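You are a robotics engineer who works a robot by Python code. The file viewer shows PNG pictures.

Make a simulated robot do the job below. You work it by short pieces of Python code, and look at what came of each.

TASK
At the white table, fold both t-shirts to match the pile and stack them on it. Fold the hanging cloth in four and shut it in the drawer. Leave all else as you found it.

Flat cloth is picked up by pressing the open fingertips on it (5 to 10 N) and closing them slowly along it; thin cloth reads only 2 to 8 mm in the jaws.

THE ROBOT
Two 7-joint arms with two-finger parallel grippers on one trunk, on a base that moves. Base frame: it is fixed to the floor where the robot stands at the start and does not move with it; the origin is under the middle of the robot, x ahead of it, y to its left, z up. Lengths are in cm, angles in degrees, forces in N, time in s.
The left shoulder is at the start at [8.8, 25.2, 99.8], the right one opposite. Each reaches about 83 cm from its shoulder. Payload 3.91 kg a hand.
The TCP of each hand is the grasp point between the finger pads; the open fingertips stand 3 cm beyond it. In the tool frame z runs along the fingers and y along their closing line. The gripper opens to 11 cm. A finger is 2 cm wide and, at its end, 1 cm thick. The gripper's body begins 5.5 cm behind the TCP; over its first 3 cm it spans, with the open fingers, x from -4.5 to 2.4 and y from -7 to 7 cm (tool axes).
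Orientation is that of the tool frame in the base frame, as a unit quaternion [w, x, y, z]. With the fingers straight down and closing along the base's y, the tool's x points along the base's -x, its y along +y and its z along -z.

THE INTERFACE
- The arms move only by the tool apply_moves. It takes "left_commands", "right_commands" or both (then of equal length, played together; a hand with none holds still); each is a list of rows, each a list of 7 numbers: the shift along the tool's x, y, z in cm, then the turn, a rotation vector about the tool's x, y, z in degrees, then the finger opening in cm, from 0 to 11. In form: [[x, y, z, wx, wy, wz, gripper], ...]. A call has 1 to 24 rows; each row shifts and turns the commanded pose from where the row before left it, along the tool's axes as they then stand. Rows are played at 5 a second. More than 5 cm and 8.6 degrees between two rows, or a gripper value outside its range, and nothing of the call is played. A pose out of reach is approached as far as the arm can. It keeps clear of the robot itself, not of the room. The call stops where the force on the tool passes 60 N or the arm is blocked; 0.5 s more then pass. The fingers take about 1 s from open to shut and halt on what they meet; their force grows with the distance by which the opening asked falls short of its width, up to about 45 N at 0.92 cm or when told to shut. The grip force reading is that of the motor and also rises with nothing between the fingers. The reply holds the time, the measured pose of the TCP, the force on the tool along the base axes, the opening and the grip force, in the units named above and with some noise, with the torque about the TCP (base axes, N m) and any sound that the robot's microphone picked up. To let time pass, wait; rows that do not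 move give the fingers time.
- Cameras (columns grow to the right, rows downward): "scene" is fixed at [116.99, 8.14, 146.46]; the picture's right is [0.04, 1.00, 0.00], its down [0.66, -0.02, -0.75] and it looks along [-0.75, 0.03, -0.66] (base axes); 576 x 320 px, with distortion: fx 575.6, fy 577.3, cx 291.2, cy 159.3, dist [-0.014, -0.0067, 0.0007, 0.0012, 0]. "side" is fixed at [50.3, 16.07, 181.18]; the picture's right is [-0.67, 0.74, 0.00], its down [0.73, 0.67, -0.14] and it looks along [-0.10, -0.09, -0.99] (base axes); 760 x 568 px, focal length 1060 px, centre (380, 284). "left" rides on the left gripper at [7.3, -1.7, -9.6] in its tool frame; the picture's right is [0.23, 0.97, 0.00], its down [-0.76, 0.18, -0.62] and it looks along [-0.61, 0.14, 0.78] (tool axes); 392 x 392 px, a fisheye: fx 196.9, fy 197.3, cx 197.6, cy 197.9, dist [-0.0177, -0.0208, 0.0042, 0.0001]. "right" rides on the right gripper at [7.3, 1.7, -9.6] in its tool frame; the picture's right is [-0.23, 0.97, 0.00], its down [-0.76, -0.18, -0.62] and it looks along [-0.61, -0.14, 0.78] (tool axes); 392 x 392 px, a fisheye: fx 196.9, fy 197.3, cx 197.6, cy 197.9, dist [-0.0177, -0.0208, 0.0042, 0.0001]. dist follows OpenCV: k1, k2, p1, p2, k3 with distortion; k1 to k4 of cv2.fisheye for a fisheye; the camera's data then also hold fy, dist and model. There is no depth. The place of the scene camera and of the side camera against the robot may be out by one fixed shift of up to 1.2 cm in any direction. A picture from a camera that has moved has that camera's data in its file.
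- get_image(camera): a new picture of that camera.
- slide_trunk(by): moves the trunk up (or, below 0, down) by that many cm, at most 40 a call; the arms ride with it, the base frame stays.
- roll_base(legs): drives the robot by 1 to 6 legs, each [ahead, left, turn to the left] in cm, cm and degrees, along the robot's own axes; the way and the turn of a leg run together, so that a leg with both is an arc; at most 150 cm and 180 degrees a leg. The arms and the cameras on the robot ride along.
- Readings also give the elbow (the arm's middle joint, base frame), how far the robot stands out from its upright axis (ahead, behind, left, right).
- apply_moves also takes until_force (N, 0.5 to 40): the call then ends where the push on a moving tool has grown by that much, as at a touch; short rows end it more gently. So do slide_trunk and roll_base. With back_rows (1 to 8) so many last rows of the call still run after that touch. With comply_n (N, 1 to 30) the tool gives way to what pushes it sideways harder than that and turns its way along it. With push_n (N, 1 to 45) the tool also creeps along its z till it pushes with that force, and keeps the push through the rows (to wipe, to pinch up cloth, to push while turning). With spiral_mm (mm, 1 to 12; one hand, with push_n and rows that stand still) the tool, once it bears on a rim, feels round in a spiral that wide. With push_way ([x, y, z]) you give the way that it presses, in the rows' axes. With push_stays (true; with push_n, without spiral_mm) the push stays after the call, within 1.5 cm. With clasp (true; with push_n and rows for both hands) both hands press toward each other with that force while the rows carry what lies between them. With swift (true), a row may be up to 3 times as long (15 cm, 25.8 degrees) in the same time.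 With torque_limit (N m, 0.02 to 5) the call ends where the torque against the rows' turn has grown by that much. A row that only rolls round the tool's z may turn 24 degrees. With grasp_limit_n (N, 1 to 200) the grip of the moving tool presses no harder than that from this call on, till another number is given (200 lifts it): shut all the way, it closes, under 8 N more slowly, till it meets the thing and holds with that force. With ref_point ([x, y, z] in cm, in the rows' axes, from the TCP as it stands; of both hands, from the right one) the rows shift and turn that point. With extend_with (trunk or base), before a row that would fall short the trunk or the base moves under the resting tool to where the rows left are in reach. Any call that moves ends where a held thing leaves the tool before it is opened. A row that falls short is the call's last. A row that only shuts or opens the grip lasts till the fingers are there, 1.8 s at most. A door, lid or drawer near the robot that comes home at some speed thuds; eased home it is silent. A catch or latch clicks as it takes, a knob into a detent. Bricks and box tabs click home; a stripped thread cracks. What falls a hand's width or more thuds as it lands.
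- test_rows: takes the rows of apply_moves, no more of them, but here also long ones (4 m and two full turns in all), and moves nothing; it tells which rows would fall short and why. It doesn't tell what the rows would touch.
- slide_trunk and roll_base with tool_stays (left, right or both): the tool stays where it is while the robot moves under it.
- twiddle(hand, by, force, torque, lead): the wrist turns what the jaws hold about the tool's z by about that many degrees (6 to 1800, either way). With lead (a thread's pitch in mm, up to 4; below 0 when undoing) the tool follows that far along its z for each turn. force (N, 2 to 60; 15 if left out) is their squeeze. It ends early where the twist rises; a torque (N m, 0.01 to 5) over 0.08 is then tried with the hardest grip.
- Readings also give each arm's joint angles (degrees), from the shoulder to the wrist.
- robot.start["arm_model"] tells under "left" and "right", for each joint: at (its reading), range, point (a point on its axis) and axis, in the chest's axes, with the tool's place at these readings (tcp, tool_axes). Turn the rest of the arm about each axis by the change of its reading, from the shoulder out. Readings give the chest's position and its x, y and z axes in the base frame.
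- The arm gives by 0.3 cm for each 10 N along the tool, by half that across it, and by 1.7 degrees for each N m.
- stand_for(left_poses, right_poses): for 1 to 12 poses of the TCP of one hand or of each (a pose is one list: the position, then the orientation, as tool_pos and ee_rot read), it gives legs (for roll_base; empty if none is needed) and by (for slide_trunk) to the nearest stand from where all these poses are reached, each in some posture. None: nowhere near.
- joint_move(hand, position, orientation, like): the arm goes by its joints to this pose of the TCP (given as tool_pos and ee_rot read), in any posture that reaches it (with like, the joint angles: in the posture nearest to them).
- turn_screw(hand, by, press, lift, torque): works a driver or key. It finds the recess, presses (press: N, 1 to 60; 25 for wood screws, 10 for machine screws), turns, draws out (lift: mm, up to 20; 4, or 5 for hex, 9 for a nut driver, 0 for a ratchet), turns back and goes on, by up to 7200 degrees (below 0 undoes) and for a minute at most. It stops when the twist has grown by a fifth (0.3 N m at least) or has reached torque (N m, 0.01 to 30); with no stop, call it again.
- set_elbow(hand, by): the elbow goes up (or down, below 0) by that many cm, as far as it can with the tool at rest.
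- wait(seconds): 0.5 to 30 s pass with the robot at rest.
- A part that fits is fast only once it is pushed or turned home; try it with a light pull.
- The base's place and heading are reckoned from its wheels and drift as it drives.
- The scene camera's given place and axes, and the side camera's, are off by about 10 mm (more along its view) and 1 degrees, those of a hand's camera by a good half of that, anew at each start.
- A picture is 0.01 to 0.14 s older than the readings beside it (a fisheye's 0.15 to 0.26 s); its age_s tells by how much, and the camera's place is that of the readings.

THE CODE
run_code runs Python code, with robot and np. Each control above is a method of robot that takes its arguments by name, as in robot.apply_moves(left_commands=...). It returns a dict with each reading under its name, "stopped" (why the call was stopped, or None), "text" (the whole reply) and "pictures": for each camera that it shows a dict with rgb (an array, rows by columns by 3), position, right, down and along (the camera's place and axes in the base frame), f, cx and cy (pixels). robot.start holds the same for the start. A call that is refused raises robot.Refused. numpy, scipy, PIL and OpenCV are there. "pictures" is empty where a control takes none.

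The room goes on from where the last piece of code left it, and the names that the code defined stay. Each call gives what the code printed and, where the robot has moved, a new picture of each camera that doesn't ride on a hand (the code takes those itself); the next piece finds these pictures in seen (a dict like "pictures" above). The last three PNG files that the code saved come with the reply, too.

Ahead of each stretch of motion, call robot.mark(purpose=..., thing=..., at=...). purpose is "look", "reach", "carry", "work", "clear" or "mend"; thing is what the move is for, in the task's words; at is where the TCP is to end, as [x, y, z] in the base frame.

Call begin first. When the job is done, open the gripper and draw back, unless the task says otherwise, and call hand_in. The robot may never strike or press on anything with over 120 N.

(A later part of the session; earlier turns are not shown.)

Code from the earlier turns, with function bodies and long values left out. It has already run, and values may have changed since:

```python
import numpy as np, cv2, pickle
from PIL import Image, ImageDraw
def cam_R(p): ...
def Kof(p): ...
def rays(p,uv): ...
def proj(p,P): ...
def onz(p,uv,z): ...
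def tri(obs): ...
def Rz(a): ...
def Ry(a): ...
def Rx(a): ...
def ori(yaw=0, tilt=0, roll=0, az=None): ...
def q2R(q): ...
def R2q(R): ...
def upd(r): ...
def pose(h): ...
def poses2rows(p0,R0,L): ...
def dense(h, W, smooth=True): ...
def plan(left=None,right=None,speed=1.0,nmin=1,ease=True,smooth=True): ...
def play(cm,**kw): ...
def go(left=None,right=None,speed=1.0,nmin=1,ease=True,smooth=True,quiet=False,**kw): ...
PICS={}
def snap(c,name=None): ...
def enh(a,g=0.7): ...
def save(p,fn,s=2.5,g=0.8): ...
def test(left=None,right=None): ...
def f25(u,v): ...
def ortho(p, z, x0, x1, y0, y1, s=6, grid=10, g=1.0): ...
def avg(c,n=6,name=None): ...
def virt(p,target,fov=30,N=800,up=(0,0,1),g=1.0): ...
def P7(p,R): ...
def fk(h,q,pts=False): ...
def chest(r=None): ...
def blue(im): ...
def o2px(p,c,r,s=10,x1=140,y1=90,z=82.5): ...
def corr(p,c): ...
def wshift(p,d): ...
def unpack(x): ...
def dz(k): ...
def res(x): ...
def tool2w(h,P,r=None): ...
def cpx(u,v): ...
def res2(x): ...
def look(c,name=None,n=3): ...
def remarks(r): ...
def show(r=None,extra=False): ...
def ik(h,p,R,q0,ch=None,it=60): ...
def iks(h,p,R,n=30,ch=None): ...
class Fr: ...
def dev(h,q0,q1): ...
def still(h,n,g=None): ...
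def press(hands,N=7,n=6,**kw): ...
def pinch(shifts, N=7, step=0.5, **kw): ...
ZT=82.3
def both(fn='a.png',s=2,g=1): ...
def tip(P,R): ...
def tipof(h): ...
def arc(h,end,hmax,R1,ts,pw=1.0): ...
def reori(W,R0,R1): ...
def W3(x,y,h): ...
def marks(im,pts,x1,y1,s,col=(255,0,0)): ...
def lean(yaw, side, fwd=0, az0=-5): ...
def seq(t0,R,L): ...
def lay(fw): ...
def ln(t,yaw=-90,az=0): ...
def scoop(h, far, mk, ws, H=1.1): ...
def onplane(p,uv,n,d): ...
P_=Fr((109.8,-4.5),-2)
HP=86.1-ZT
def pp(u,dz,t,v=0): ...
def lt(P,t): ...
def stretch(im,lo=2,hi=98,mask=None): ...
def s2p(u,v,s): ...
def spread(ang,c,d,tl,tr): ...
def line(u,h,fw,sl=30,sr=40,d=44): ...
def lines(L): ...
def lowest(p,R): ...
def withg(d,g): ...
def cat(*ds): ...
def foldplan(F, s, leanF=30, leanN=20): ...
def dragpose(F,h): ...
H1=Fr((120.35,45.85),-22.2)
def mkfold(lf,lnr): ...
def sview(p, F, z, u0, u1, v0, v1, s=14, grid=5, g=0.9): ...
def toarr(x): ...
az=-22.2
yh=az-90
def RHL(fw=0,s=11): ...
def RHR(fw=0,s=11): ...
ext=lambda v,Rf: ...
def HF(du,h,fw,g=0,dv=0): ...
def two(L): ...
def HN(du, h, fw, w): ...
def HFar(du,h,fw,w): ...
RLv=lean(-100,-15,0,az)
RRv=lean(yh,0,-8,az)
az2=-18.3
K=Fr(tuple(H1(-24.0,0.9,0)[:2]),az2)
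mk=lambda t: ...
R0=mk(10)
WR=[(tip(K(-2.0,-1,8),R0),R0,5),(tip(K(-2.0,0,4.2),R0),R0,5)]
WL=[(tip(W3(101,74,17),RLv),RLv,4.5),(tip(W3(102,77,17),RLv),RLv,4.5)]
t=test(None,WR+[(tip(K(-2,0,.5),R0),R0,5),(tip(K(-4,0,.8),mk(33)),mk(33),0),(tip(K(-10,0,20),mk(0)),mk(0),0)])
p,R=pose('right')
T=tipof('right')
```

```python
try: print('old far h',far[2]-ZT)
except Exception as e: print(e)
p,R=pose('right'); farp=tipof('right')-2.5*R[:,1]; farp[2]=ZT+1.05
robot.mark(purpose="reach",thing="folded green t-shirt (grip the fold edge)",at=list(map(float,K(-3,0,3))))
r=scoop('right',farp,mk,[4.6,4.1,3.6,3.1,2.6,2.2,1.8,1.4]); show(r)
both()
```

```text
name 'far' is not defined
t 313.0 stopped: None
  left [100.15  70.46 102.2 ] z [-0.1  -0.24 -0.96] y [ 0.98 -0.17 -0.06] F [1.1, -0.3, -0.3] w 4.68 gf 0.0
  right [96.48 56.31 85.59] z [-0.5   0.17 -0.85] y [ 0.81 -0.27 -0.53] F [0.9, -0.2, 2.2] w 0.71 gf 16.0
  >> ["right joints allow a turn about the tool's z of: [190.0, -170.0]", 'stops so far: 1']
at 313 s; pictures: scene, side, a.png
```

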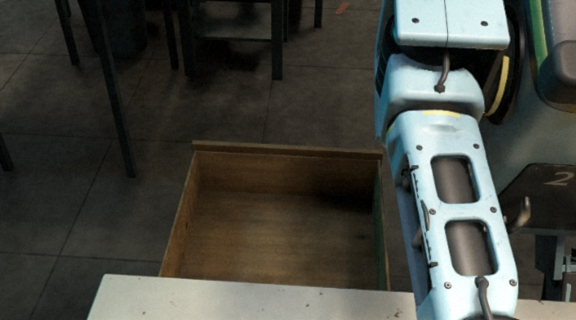

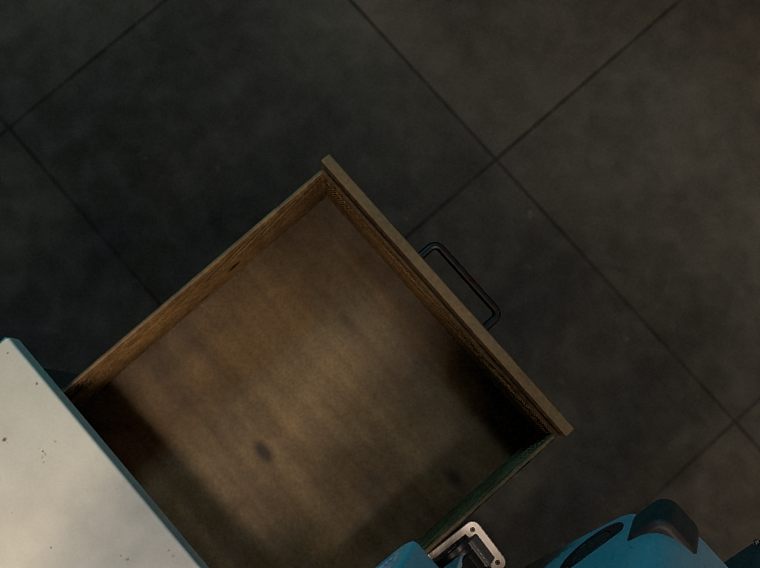

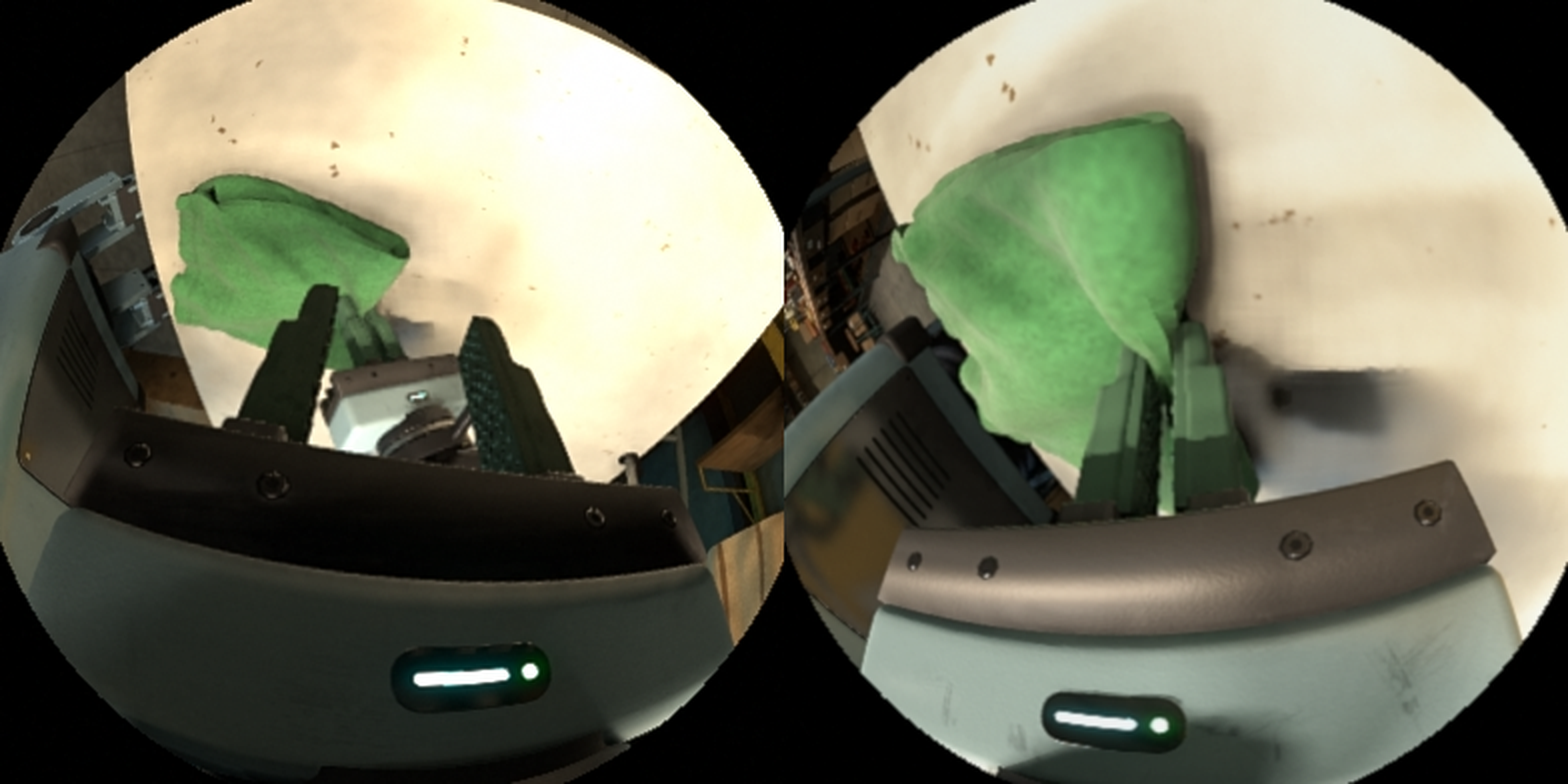

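```python
def pq(u,dz,t,v=0,yw=-92): R=ln(t,yw,-2); return (tip(P_(u,v,HP+dz),R),R)
Ra=ln(-22,az2-90,az2); Rb=ln(-8,-104,-14); Rc=ln(8,-100,-10)
WR=[(tip(K(-4,0,6),Ra),Ra,0),(tip(K(-4,-1.5,15),Rb),Rb,0),(tip(K(2,-10,28),Rc),Rc,0)]
t=test(None,WR+[(*pq(10,24,28),0),(*pq(22,22,43),0),(*pq(11,14,50),0),(*pq(1,4.5,58),0)])
if 'every row' in t['text']:
    robot.mark(purpose="carry",thing="folded green t-shirt onto the pile",at=list(map(float,pq(1,4.5,58)[0])))
    go(None,WR,speed=.55)
    a,b=both()
```

```text
every row is in reach
t 316.6 stopped: None
  left [100.16  70.48 102.19] z [-0.1  -0.24 -0.96] y [ 0.98 -0.17 -0.06] F [0.8, -0.4, 0.1] w 4.68 gf 0.0
  right [ 96.69  45.75 113.26] z [ 0.14 -0.03 -0.99] y [ 0.98 -0.17  0.14] F [-0.1, -0.2, -0.4] w 0.68 gf 14.1
  >> ["right joints allow a turn about the tool's z of: [10.0, -190.0]", 'stops so far: 1']
at 318 s; pictures: scene, side, a.png
```

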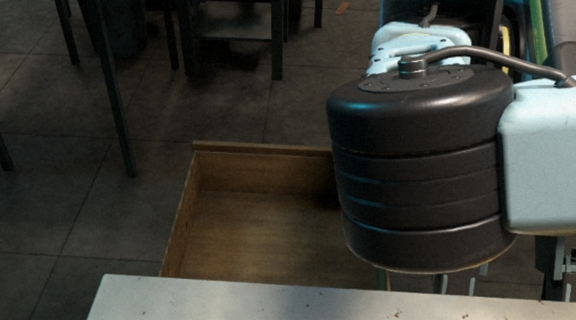

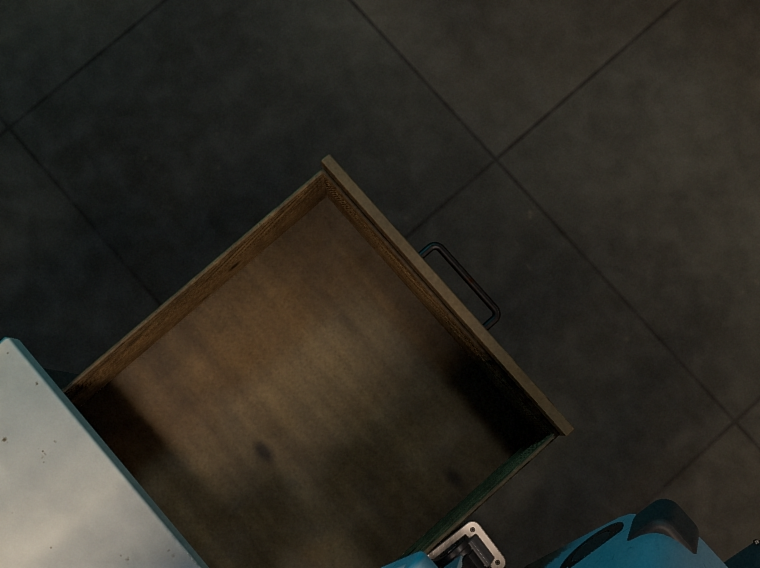

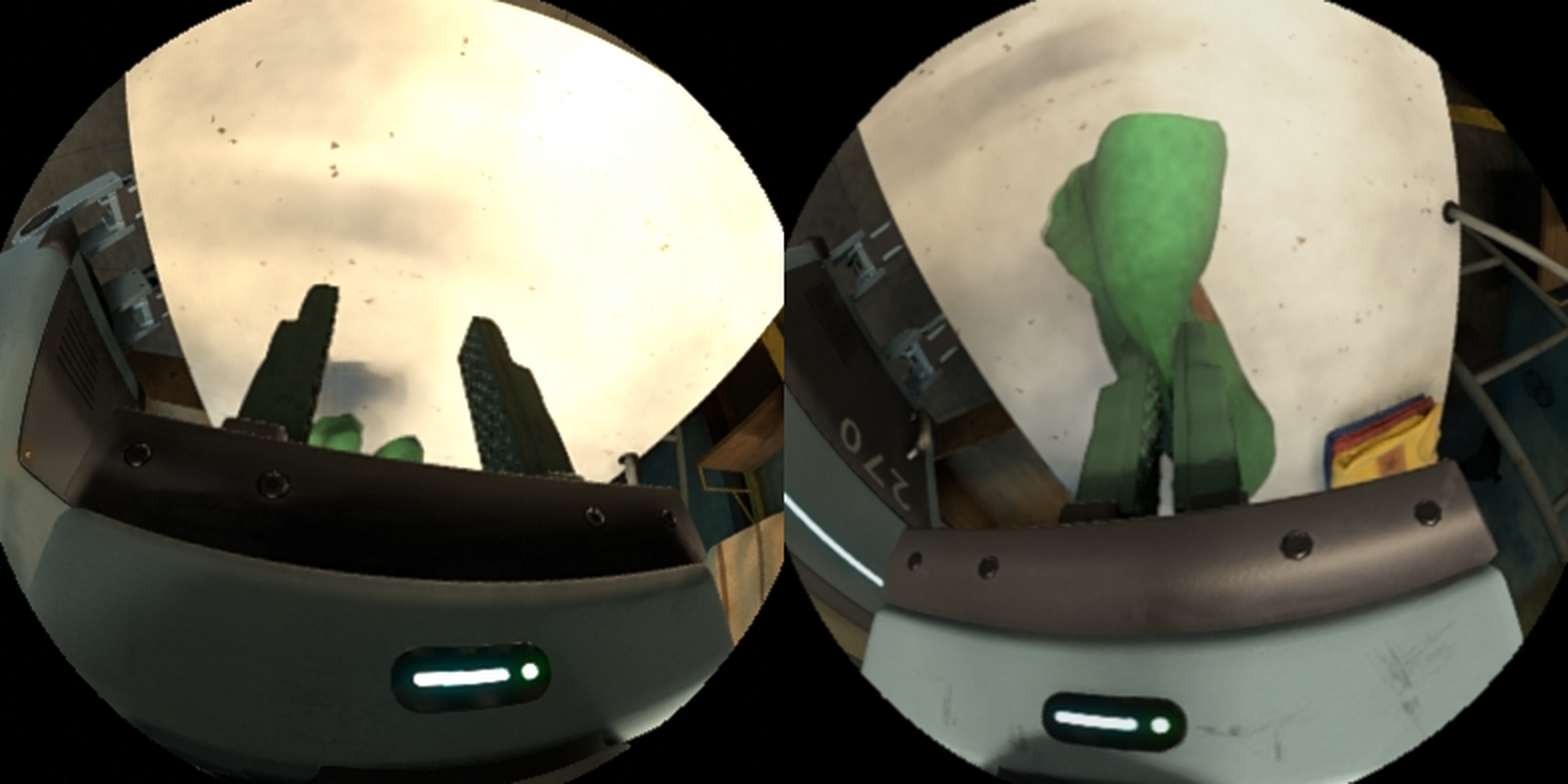

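```python
RLs=ori(-75,48,az=-75)
Rm=ln(18,-96,-6)
WR=[(tip(W3(108,24,30),Rm),Rm,0),(*pq(14,25.5,32,3),0)]
WL=[(np.array([101,60,104.]),ori(-88,30,az=-88),4.5),(np.array([100,45,104.]),RLs,4.5)]
t=test(WL,WR)
if 'every row' in t['text']:
    go(WL,WR,speed=.75)
    upd(robot.wait(seconds=1))
    a=look('left','gL9',4); b=look('right','gR9',4); both()
    im,c1=virt(a,P_(12,0,14),fov=50,N=800)
    B=sview(b,P_,88.3,-6,28,-16,18,s=800/34,grid=2)
    Image.fromarray(np.hstack([im,B[:800]])).save('b.png')
```

```text
every row is in reach
t 322.8 stopped: None
  left [ 99.97  45.07 103.97] z [ 0.19 -0.72 -0.67] y [ 0.97  0.26 -0.  ] F [0.4, -0.8, 0.0] w 4.68 gf 0.1
  right [122.43  -1.86 114.28] z [ 0.53 -0.02 -0.85] y [ 0.85 -0.02  0.53] F [-1.0, -0.2, 0.1] w 0.65 gf 13.3
  >> ["left joints allow a turn about the tool's z of: [320.0, -170.0]", "right joints allow a turn about the tool's z of: [250.0, -90.0]", 'stops so far: 1']
at 325 s; pictures: scene, side, a.png, b.png
```

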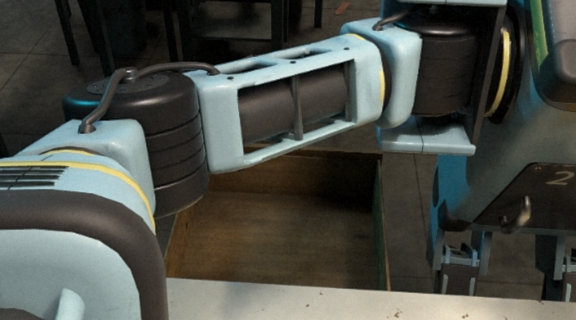

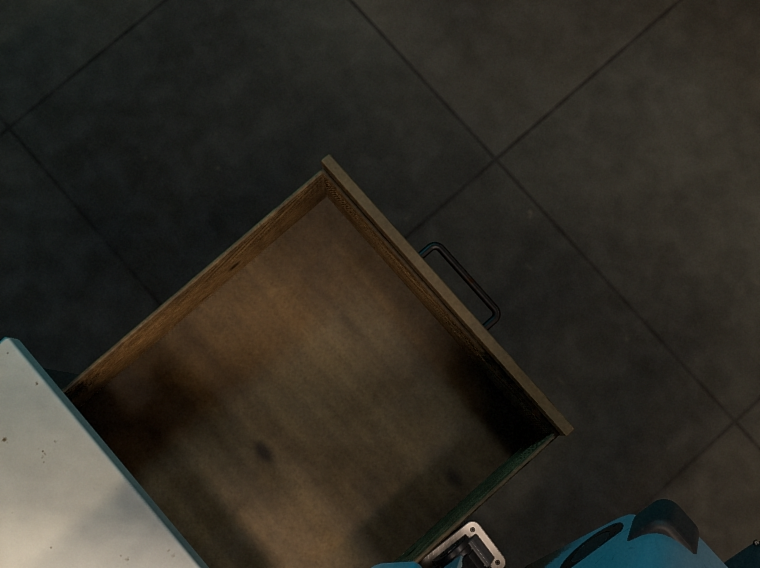

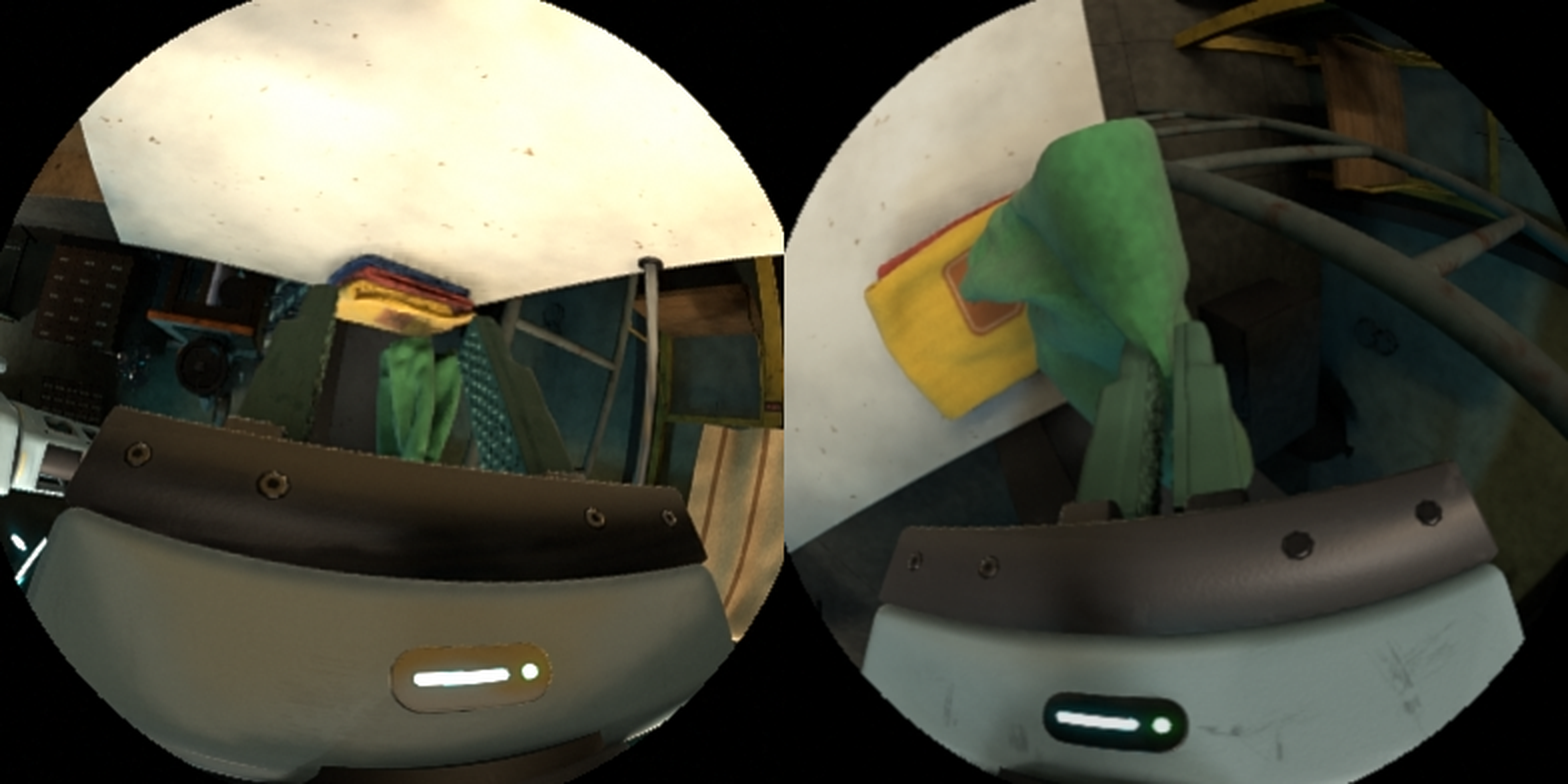

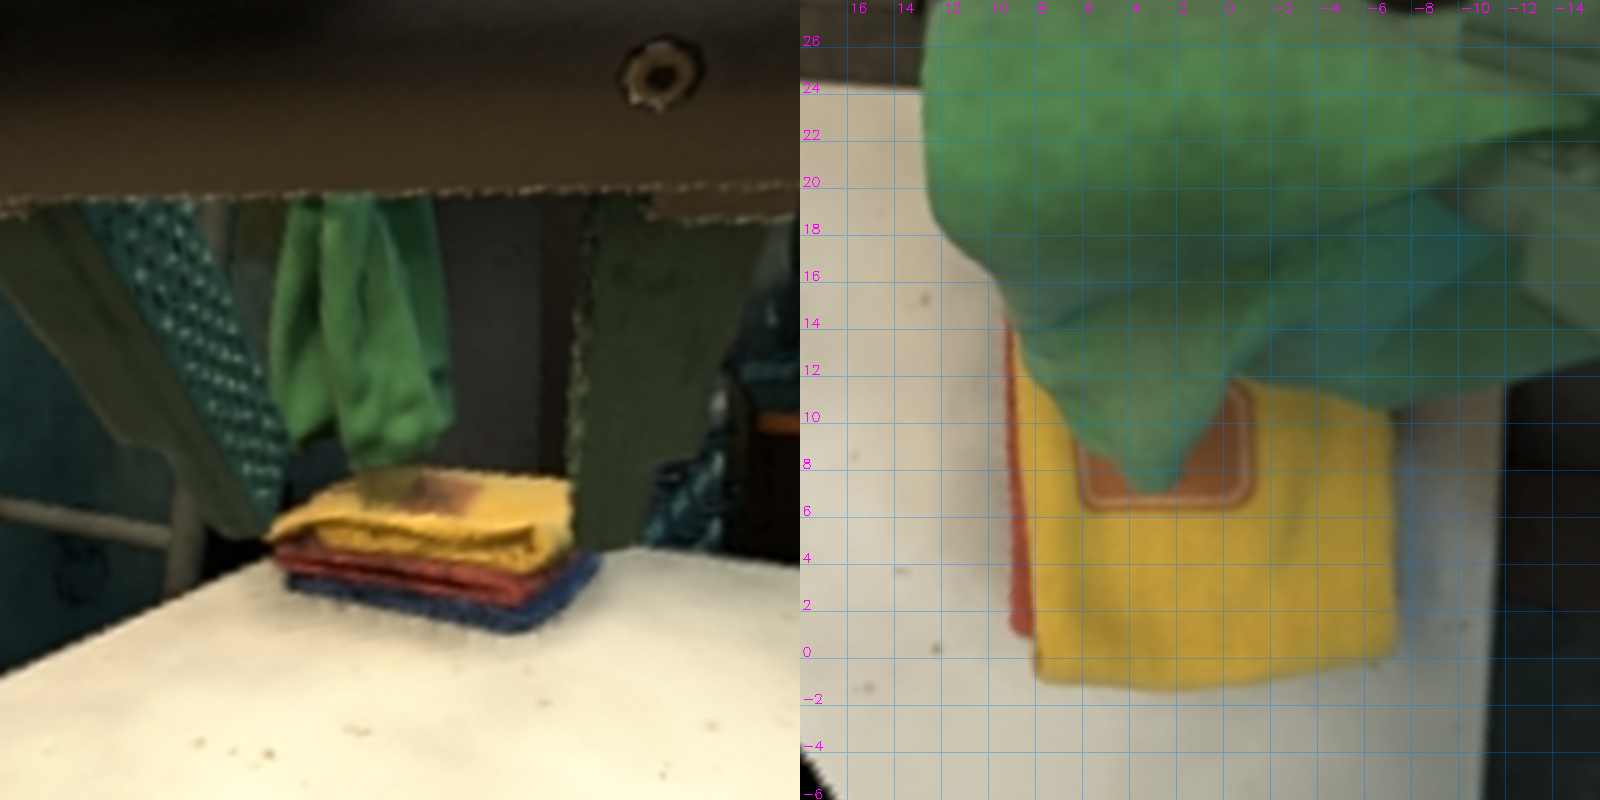

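```python
def tri2(pts):
    out=[]
    for (u,v),px in pts:
        X=P_(u,v,88.3-ZT); uvb=proj(b,X[None])[0]
        Y,e=tri([(b,uvb),(c1,np.array(px,float))]); print(np.round(P_.inv(Y),1),round(Y[2],1),e)
tri2([((6.6,5.8),(468,513)),((6.6,-1.0),(486,484)),((-0.9,8.0),(545,540)),((7.0,3.2),(440,440))])
print(P_.inv(b['position']),b['position'][2])
for px in [(300,450),(365,472),(440,440),(452,420),(272,530),(275,560)]:
    d=rays(c1,np.array(px,float))[0]; o=c1['position']
    for v in (8,4,0,-7):
        s_=(v-P_.inv(o)[1])/(d@np.array(P_.v)); Y=o+s_*d; print(px,v,np.round(P_.inv(Y)[0],1),round(Y[2],1),end=' | ')
    print()
```

```text
[5.5 5.4] 89.2 [1.27, 1.27]
[ 6.  -0.9] 89.9 [0.83, 0.83]
[-1.4  7.8] 88.8 [0.66, 0.66]
[7.1 4.3] 94.2 [0.33, 0.33]
[ 9.63 10.28] 122.94331238677077
(300, 450) 8 16.2 93.4 | (300, 450) 4 18.7 92.5 | (300, 450) 0 21.3 91.5 | (300, 450) -7 25.7 89.9 | 
(365, 472) 8 10.9 92.3 | (365, 472) 4 13.0 91.3 | (365, 472) 0 15.1 90.3 | (365, 472) -7 18.9 88.5 | 
(440, 440) 8 5.2 95.0 | (440, 440) 4 6.9 94.2 | (440, 440) 0 8.6 93.4 | (440, 440) -7 11.6 92.0 | 
(452, 420) 8 4.4 96.4 | (452, 420) 4 6.0 95.7 | (452, 420) 0 7.6 95.0 | (452, 420) -7 10.5 93.8 | 
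(272, 530) 8 18.7 87.1 | (272, 530) 4 21.5 85.7 | (272, 530) 0 24.2 84.3 | (272, 530) -7 29.0 81.8 | 
(275, 560) 8 18.5 84.8 | (275, 560) 4 21.2 83.2 | (275, 560) 0 24.0 81.6 | (275, 560) -7 28.7 78.9 |
at 325 s; pictures: none, as the robot has not moved
```

```python
for px in [(1175,175),(1300,225),(1420,280),(1540,380)]:
    d=rays(b,np.array([px[0]/2-392,px[1]/2]))[0]; o=np.array(b['position'])
    print(np.round(d,2),[np.round(o+d*(z-o[2])/d[2],0).tolist() for z in (110,100,90)])
for px in [(515,325),(612,368),(635,280),(595,470),(510,305)]:
    d=rays(a,np.array([px[0]/2,px[1]/2]))[0]; o=np.array(a['position'])
    print('L',np.round(d,2),[np.round(o+d*(x-o[0])/d[0],0).tolist() for x in (145,155,170)])
HP=89.2-ZT
for u,t_ in((24,50),(25.5,55),(27,60),(28,62)):
    print(u,t_,end=' '); test(None,[(*pq(u,21,t_,.5),0),(*pq(u,17,t_,.5),0)])
```

```text
[ 0.5  -0.13 -0.86] [[127.0, 3.0, 110.0], [133.0, 2.0, 100.0], [139.0, 0.0, 90.0]]
[ 0.69 -0.3  -0.66] [[133.0, -1.0, 110.0], [144.0, -5.0, 100.0], [154.0, -10.0, 90.0]]
[ 0.82 -0.42 -0.39] [[147.0, -9.0, 110.0], [168.0, -19.0, 100.0], [190.0, -30.0, 90.0]]
[ 0.84 -0.54 -0.02] [[656.0, -337.0, 110.0], [1071.0, -601.0, 100.0], [1486.0, -865.0, 90.0]]
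L [ 0.61 -0.75 -0.27] [[145.0, -5.0, 83.0], [155.0, -18.0, 78.0], [170.0, -36.0, 72.0]]
L [ 0.8  -0.57 -0.2 ] [[145.0, 20.0, 93.0], [155.0, 13.0, 90.0], [170.0, 2.0, 87.0]]
L [ 0.77 -0.49 -0.41] [[145.0, 24.0, 79.0], [155.0, 18.0, 74.0], [170.0, 8.0, 66.0]]
L [ 0.81 -0.59  0.05] [[145.0, 19.0, 108.0], [155.0, 12.0, 109.0], [170.0, 1.0, 110.0]]
L [ 0.58 -0.75 -0.32] [[145.0, -8.0, 78.0], [155.0, -20.0, 73.0], [170.0, -40.0, 64.0]]
24 50 every row is in reach
25.5 55 every row is in reach
27 60 every row is in reach
28 62 every row is in reach
at 325 s; pictures: scene, side
```

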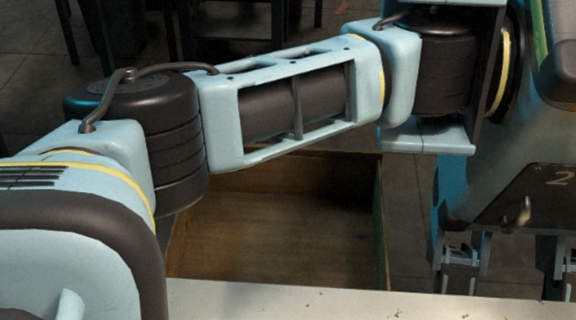

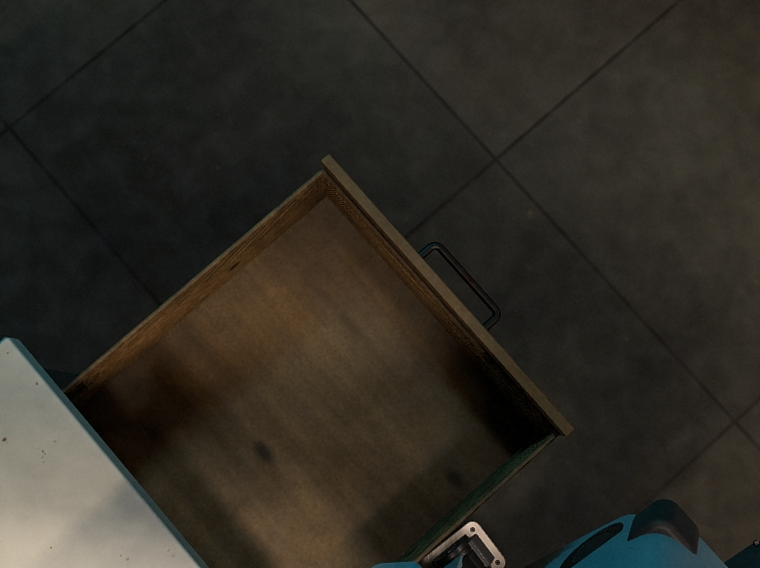

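```python
V0=0.2
WR=[(*pq(22,22,44,1),0),(*pq(25.8,20.5,53,V0),0),(*pq(25.8,17.3,54,V0),0)]
t=test(None,WR)
def side(fn='b.png',F=True):
    global a,b,c1
    a=look('left',n=4); b=look('right',n=3)
    im,c1=virt(a,P_(12,0,12),fov=42,N=800)
    Image.fromarray(np.hstack([im,np.array(Image.fromarray(enh(b['rgb'],1)).resize((800,800),Image.LANCZOS))])).save(fn)
if 'every row' in t['text']:
    go(None,WR,speed=.45); side()
```

```text
every row is in reach
t 327.0 stopped: None
  left [ 99.97  45.05 103.97] z [ 0.19 -0.72 -0.67] y [ 0.97  0.26 -0.  ] F [0.5, -0.7, -0.2] w 4.68 gf 0.1
  right [133.22  -5.07 108.27] z [ 0.81 -0.03 -0.59] y [ 0.58 -0.02  0.81] F [-1.4, 0.3, 1.0] w 0.65 gf 12.6
  >> ["right joints allow a turn about the tool's z of: [270.0, -80.0]", 'stops so far: 1']
at 329 s; pictures: scene, side, b.png
```

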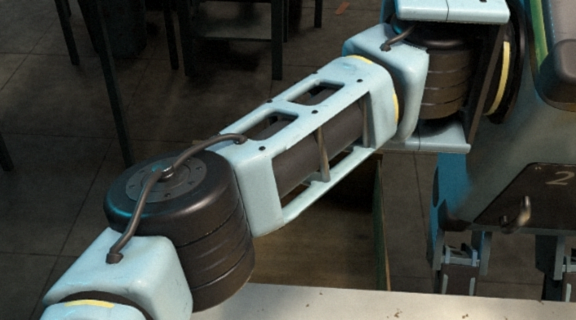

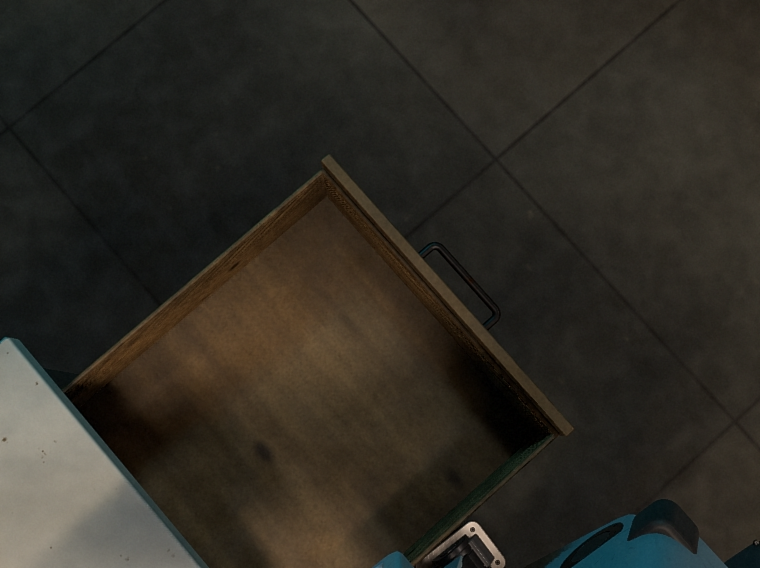

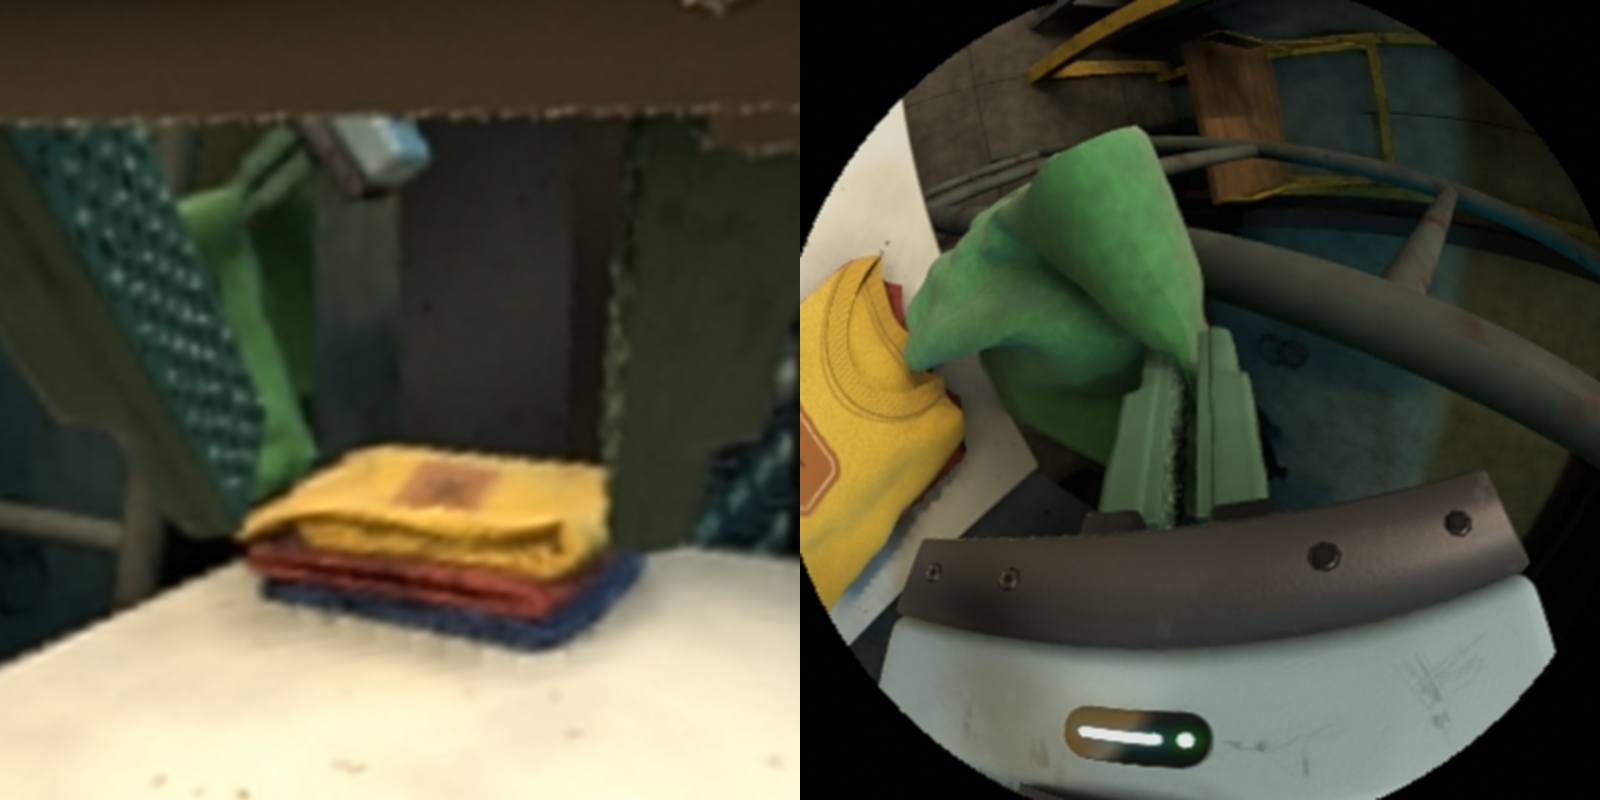

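```python
WR=[(*pq(u,dz,t_,V0),0) for u,dz,t_ in [(22.5,16.2,53),(19.5,15.3,52),(15,13.7,52),(11,11,53),(7.5,7.4,55),(5,4.2,57)]]
t=test(None,WR+[(*pq(1.6,1.7,58,V0),0)])
if 'every row' in t['text']:
    go(None,WR,speed=.4); side()
    B=sview(b,P_,90.5,-6,28,-16,18,s=800/34,grid=2); Image.fromarray(B).save('a.png')
```

```text
every row is in reach
t 331.8 stopped: None
  left [ 99.98  45.07 103.97] z [ 0.19 -0.72 -0.67] y [ 0.97  0.26 -0.  ] F [1.0, -0.8, -0.1] w 4.68 gf 0.0
  right [112.24  -4.35  95.09] z [ 0.84 -0.03 -0.55] y [ 0.55 -0.02  0.84] F [-1.0, 0.4, 1.5] w 0.62 gf 12.6
  >> ["right joints allow a turn about the tool's z of: [220.0, -120.0]", 'stops so far: 1']
at 334 s; pictures: scene, side, b.png, a.png
```

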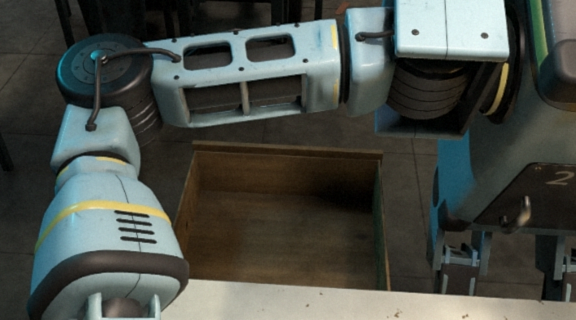

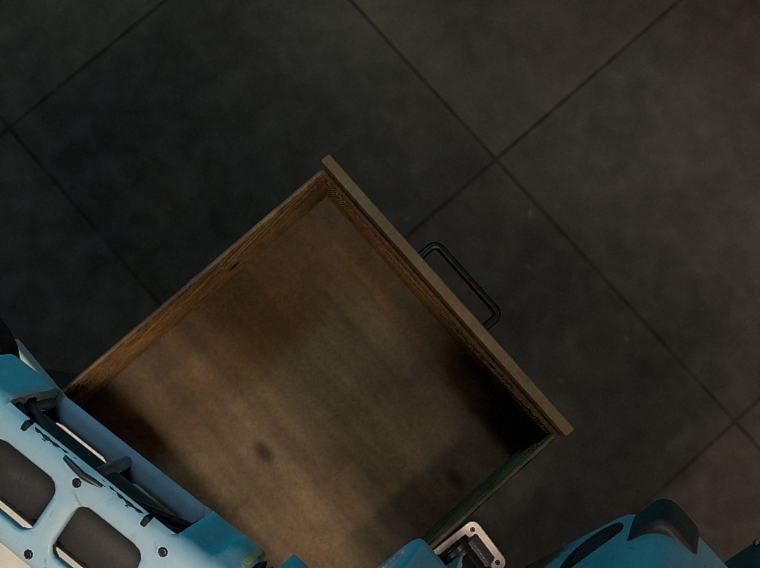

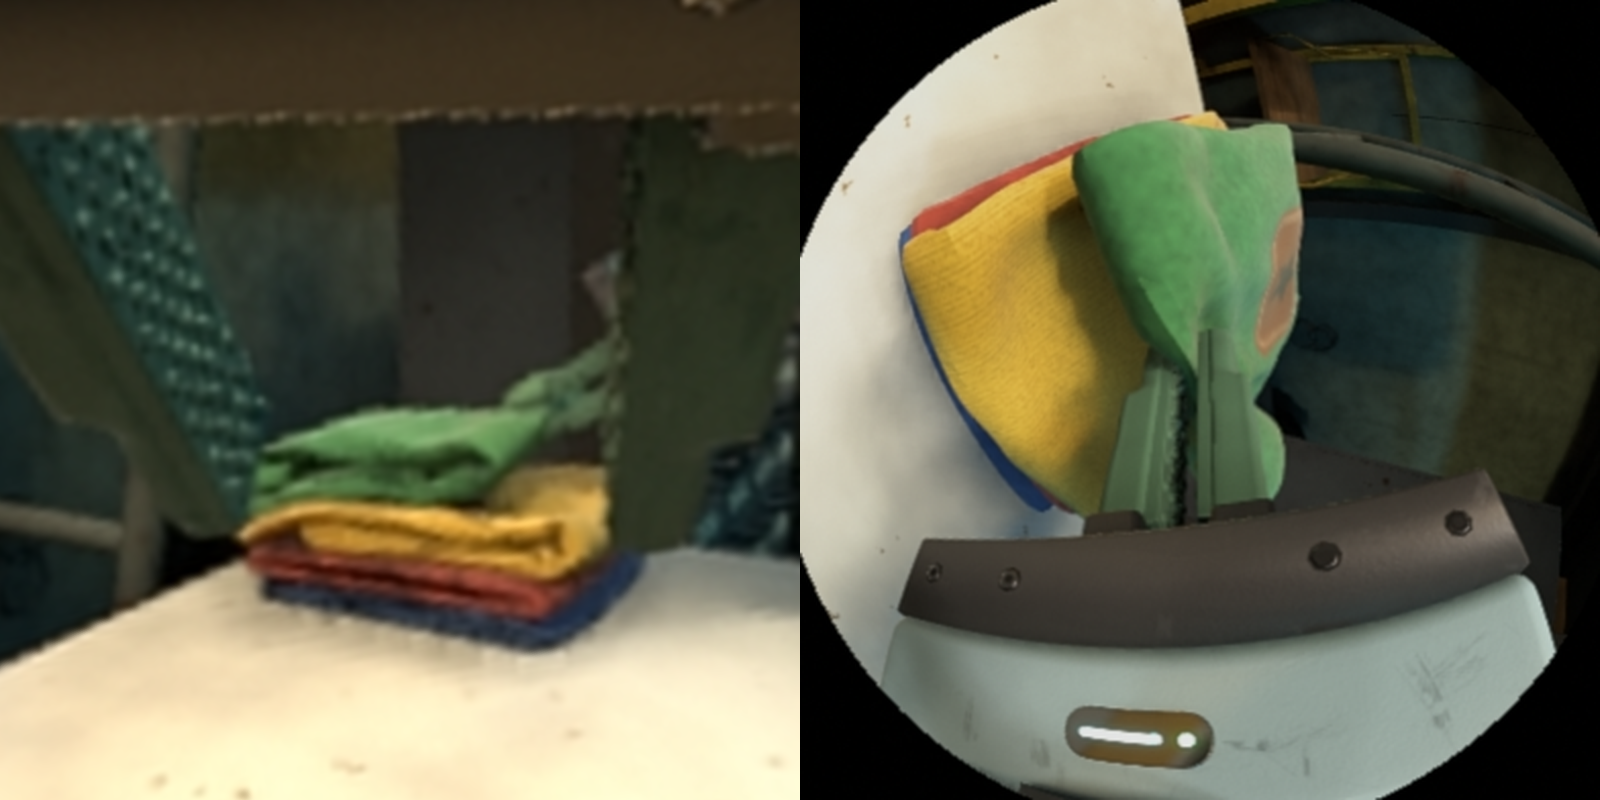

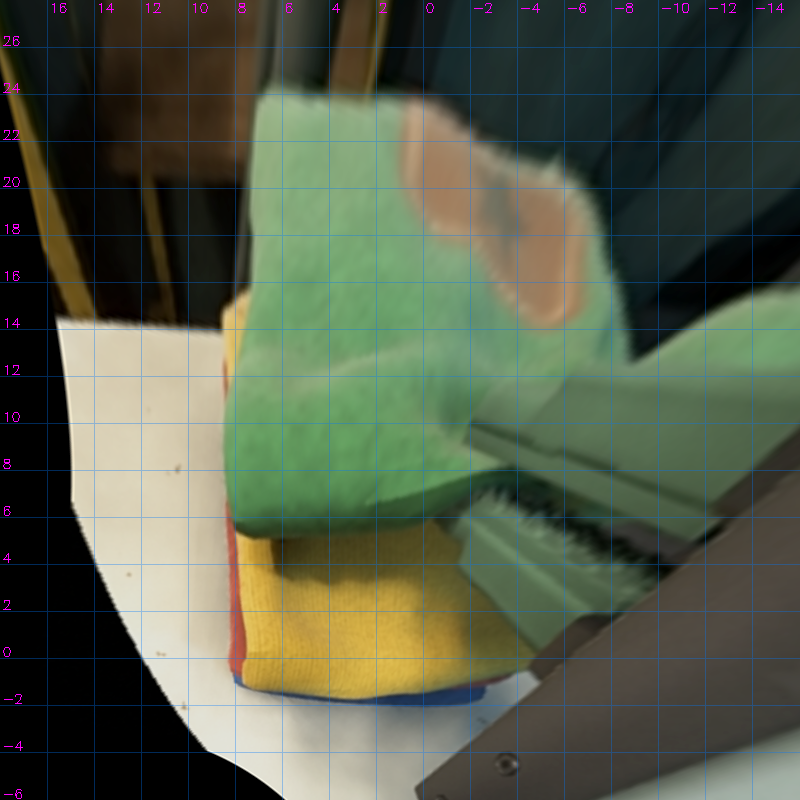

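```python
go(None,[(*pq(3,2.9,58,V0),0),(*pq(1.2,1.9,58,V0),0)],speed=.3); side()
B=sview(b,P_,90.5,-6,28,-16,18,s=800/34,grid=2); Image.fromarray(B).save('a.png')
```

```text
t 337.0 stopped: None
  left [ 99.97  45.07 103.97] z [ 0.19 -0.72 -0.67] y [ 0.97  0.26 -0.  ] F [0.6, -0.8, -0.3] w 4.68 gf 0.1
  right [108.44  -4.29  92.67] z [ 0.85 -0.02 -0.53] y [ 0.53 -0.02  0.85] F [-0.9, 0.5, 1.8] w 0.65 gf 12.3
  >> ["right joints allow a turn about the tool's z of: [200.0, -130.0]", 'stops so far: 1']
at 338 s; pictures: scene, side, b.png, a.png
```

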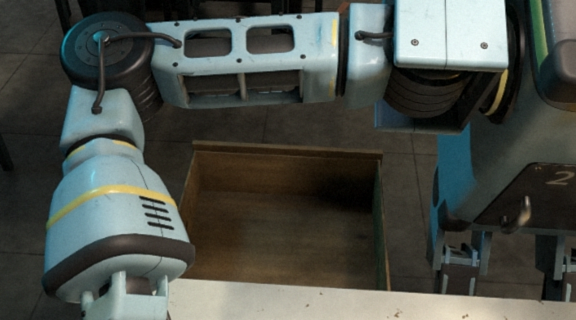

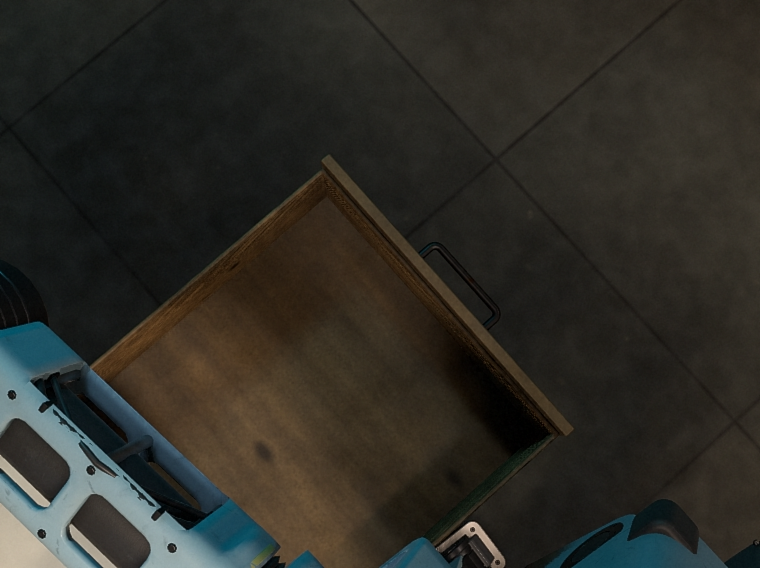

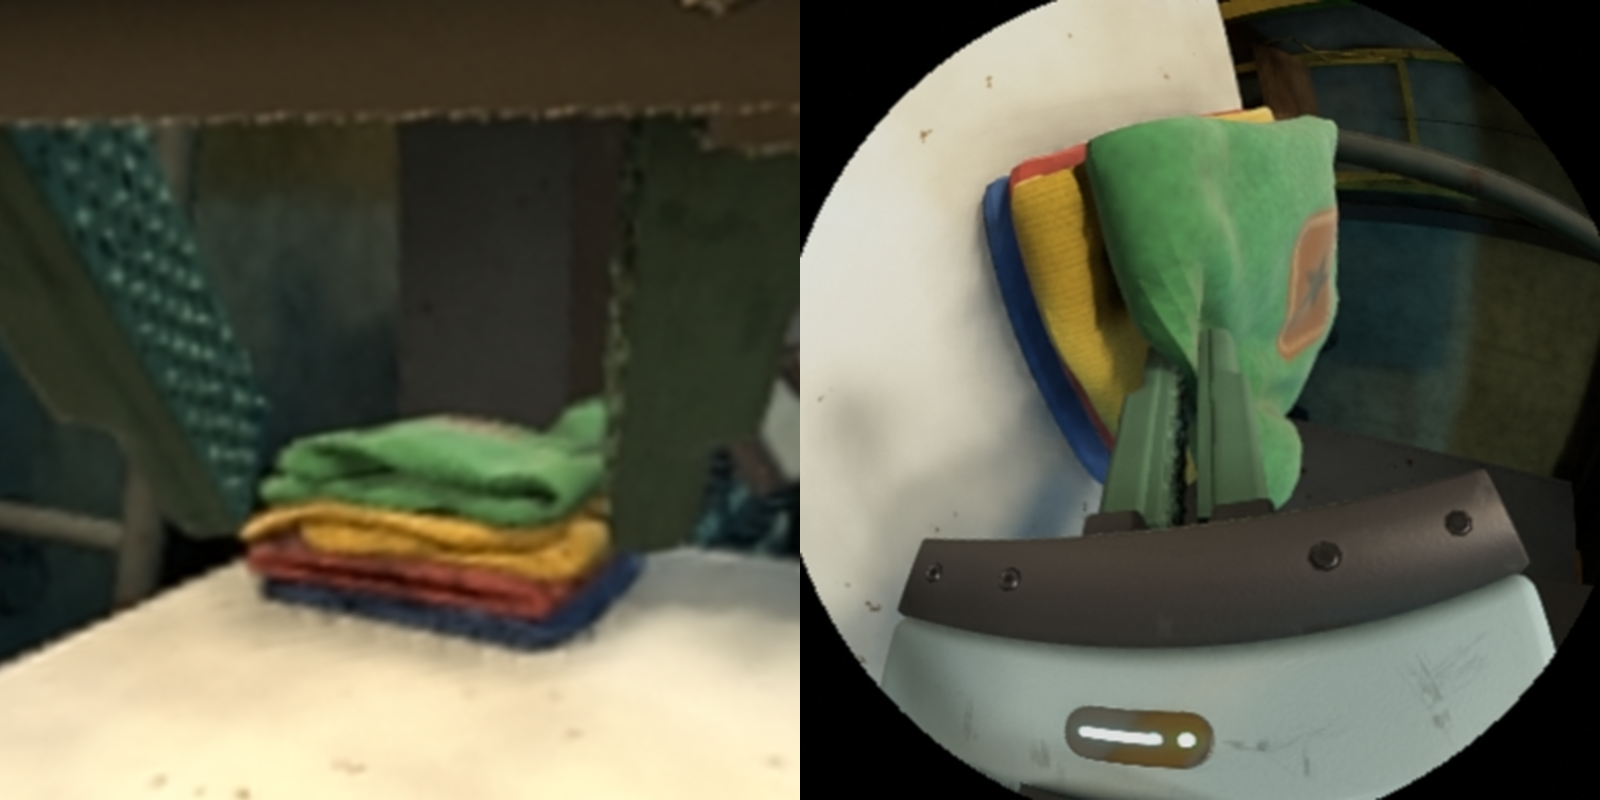

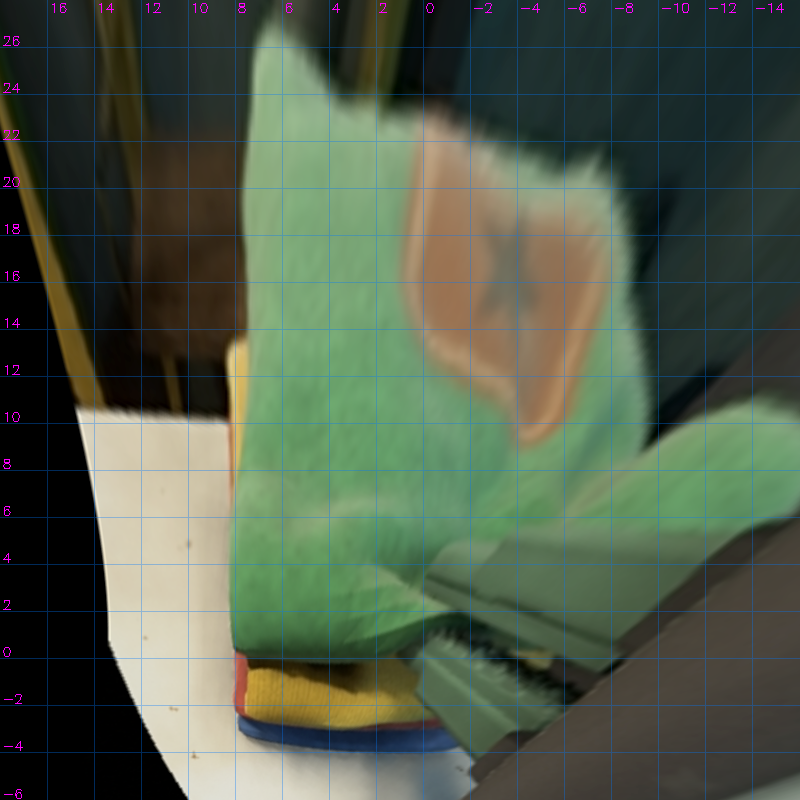

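```python
robot.mark(purpose="clear",thing="green t-shirt on the pile",at=list(map(float,pq(4,22,15)[0])))
go(None,[(*pq(1.0,2.1,58,V0),2.4)],nmin=4,ease=False,quiet=True)
Rv=lean(-70,0,22,-2)
WR=[(*pq(-1.5,2.6,58,V0),2.6),(*pq(-4.5,4.5,56,V0),2.8),(*pq(-3,13,40,2),3.5),(tip(P_(6,0,HP+21),Rv),Rv,4.5)]
t=test(None,WR)
if 'every row' in t['text']:
    go(None,WR[:2],speed=.35,quiet=True); go(None,WR[2:],speed=.9); side()
    B=sview(b,P_,92,-6,28,-16,18,s=800/34,grid=2); Image.fromarray(B).save('a.png'); PICS['pileL']=a; PICS['pileR']=b
```

```text
every row is in reach
t 342.5 stopped: None
  left [ 99.91  45.07 103.98] z [ 0.19 -0.72 -0.67] y [ 0.97  0.26 -0.  ] F [0.1, -0.8, -0.4] w 4.68 gf 0.0
  right [114.7   -4.83 112.94] z [ 0.37 -0.01 -0.93] y [0.87 0.35 0.34] F [-0.3, 0.2, 0.6] w 4.37 gf 0.1
  >> ["right joints allow a turn about the tool's z of: [280.0, -60.0]", 'stops so far: 1']
at 342 s; pictures: scene, side, b.png, a.png
```

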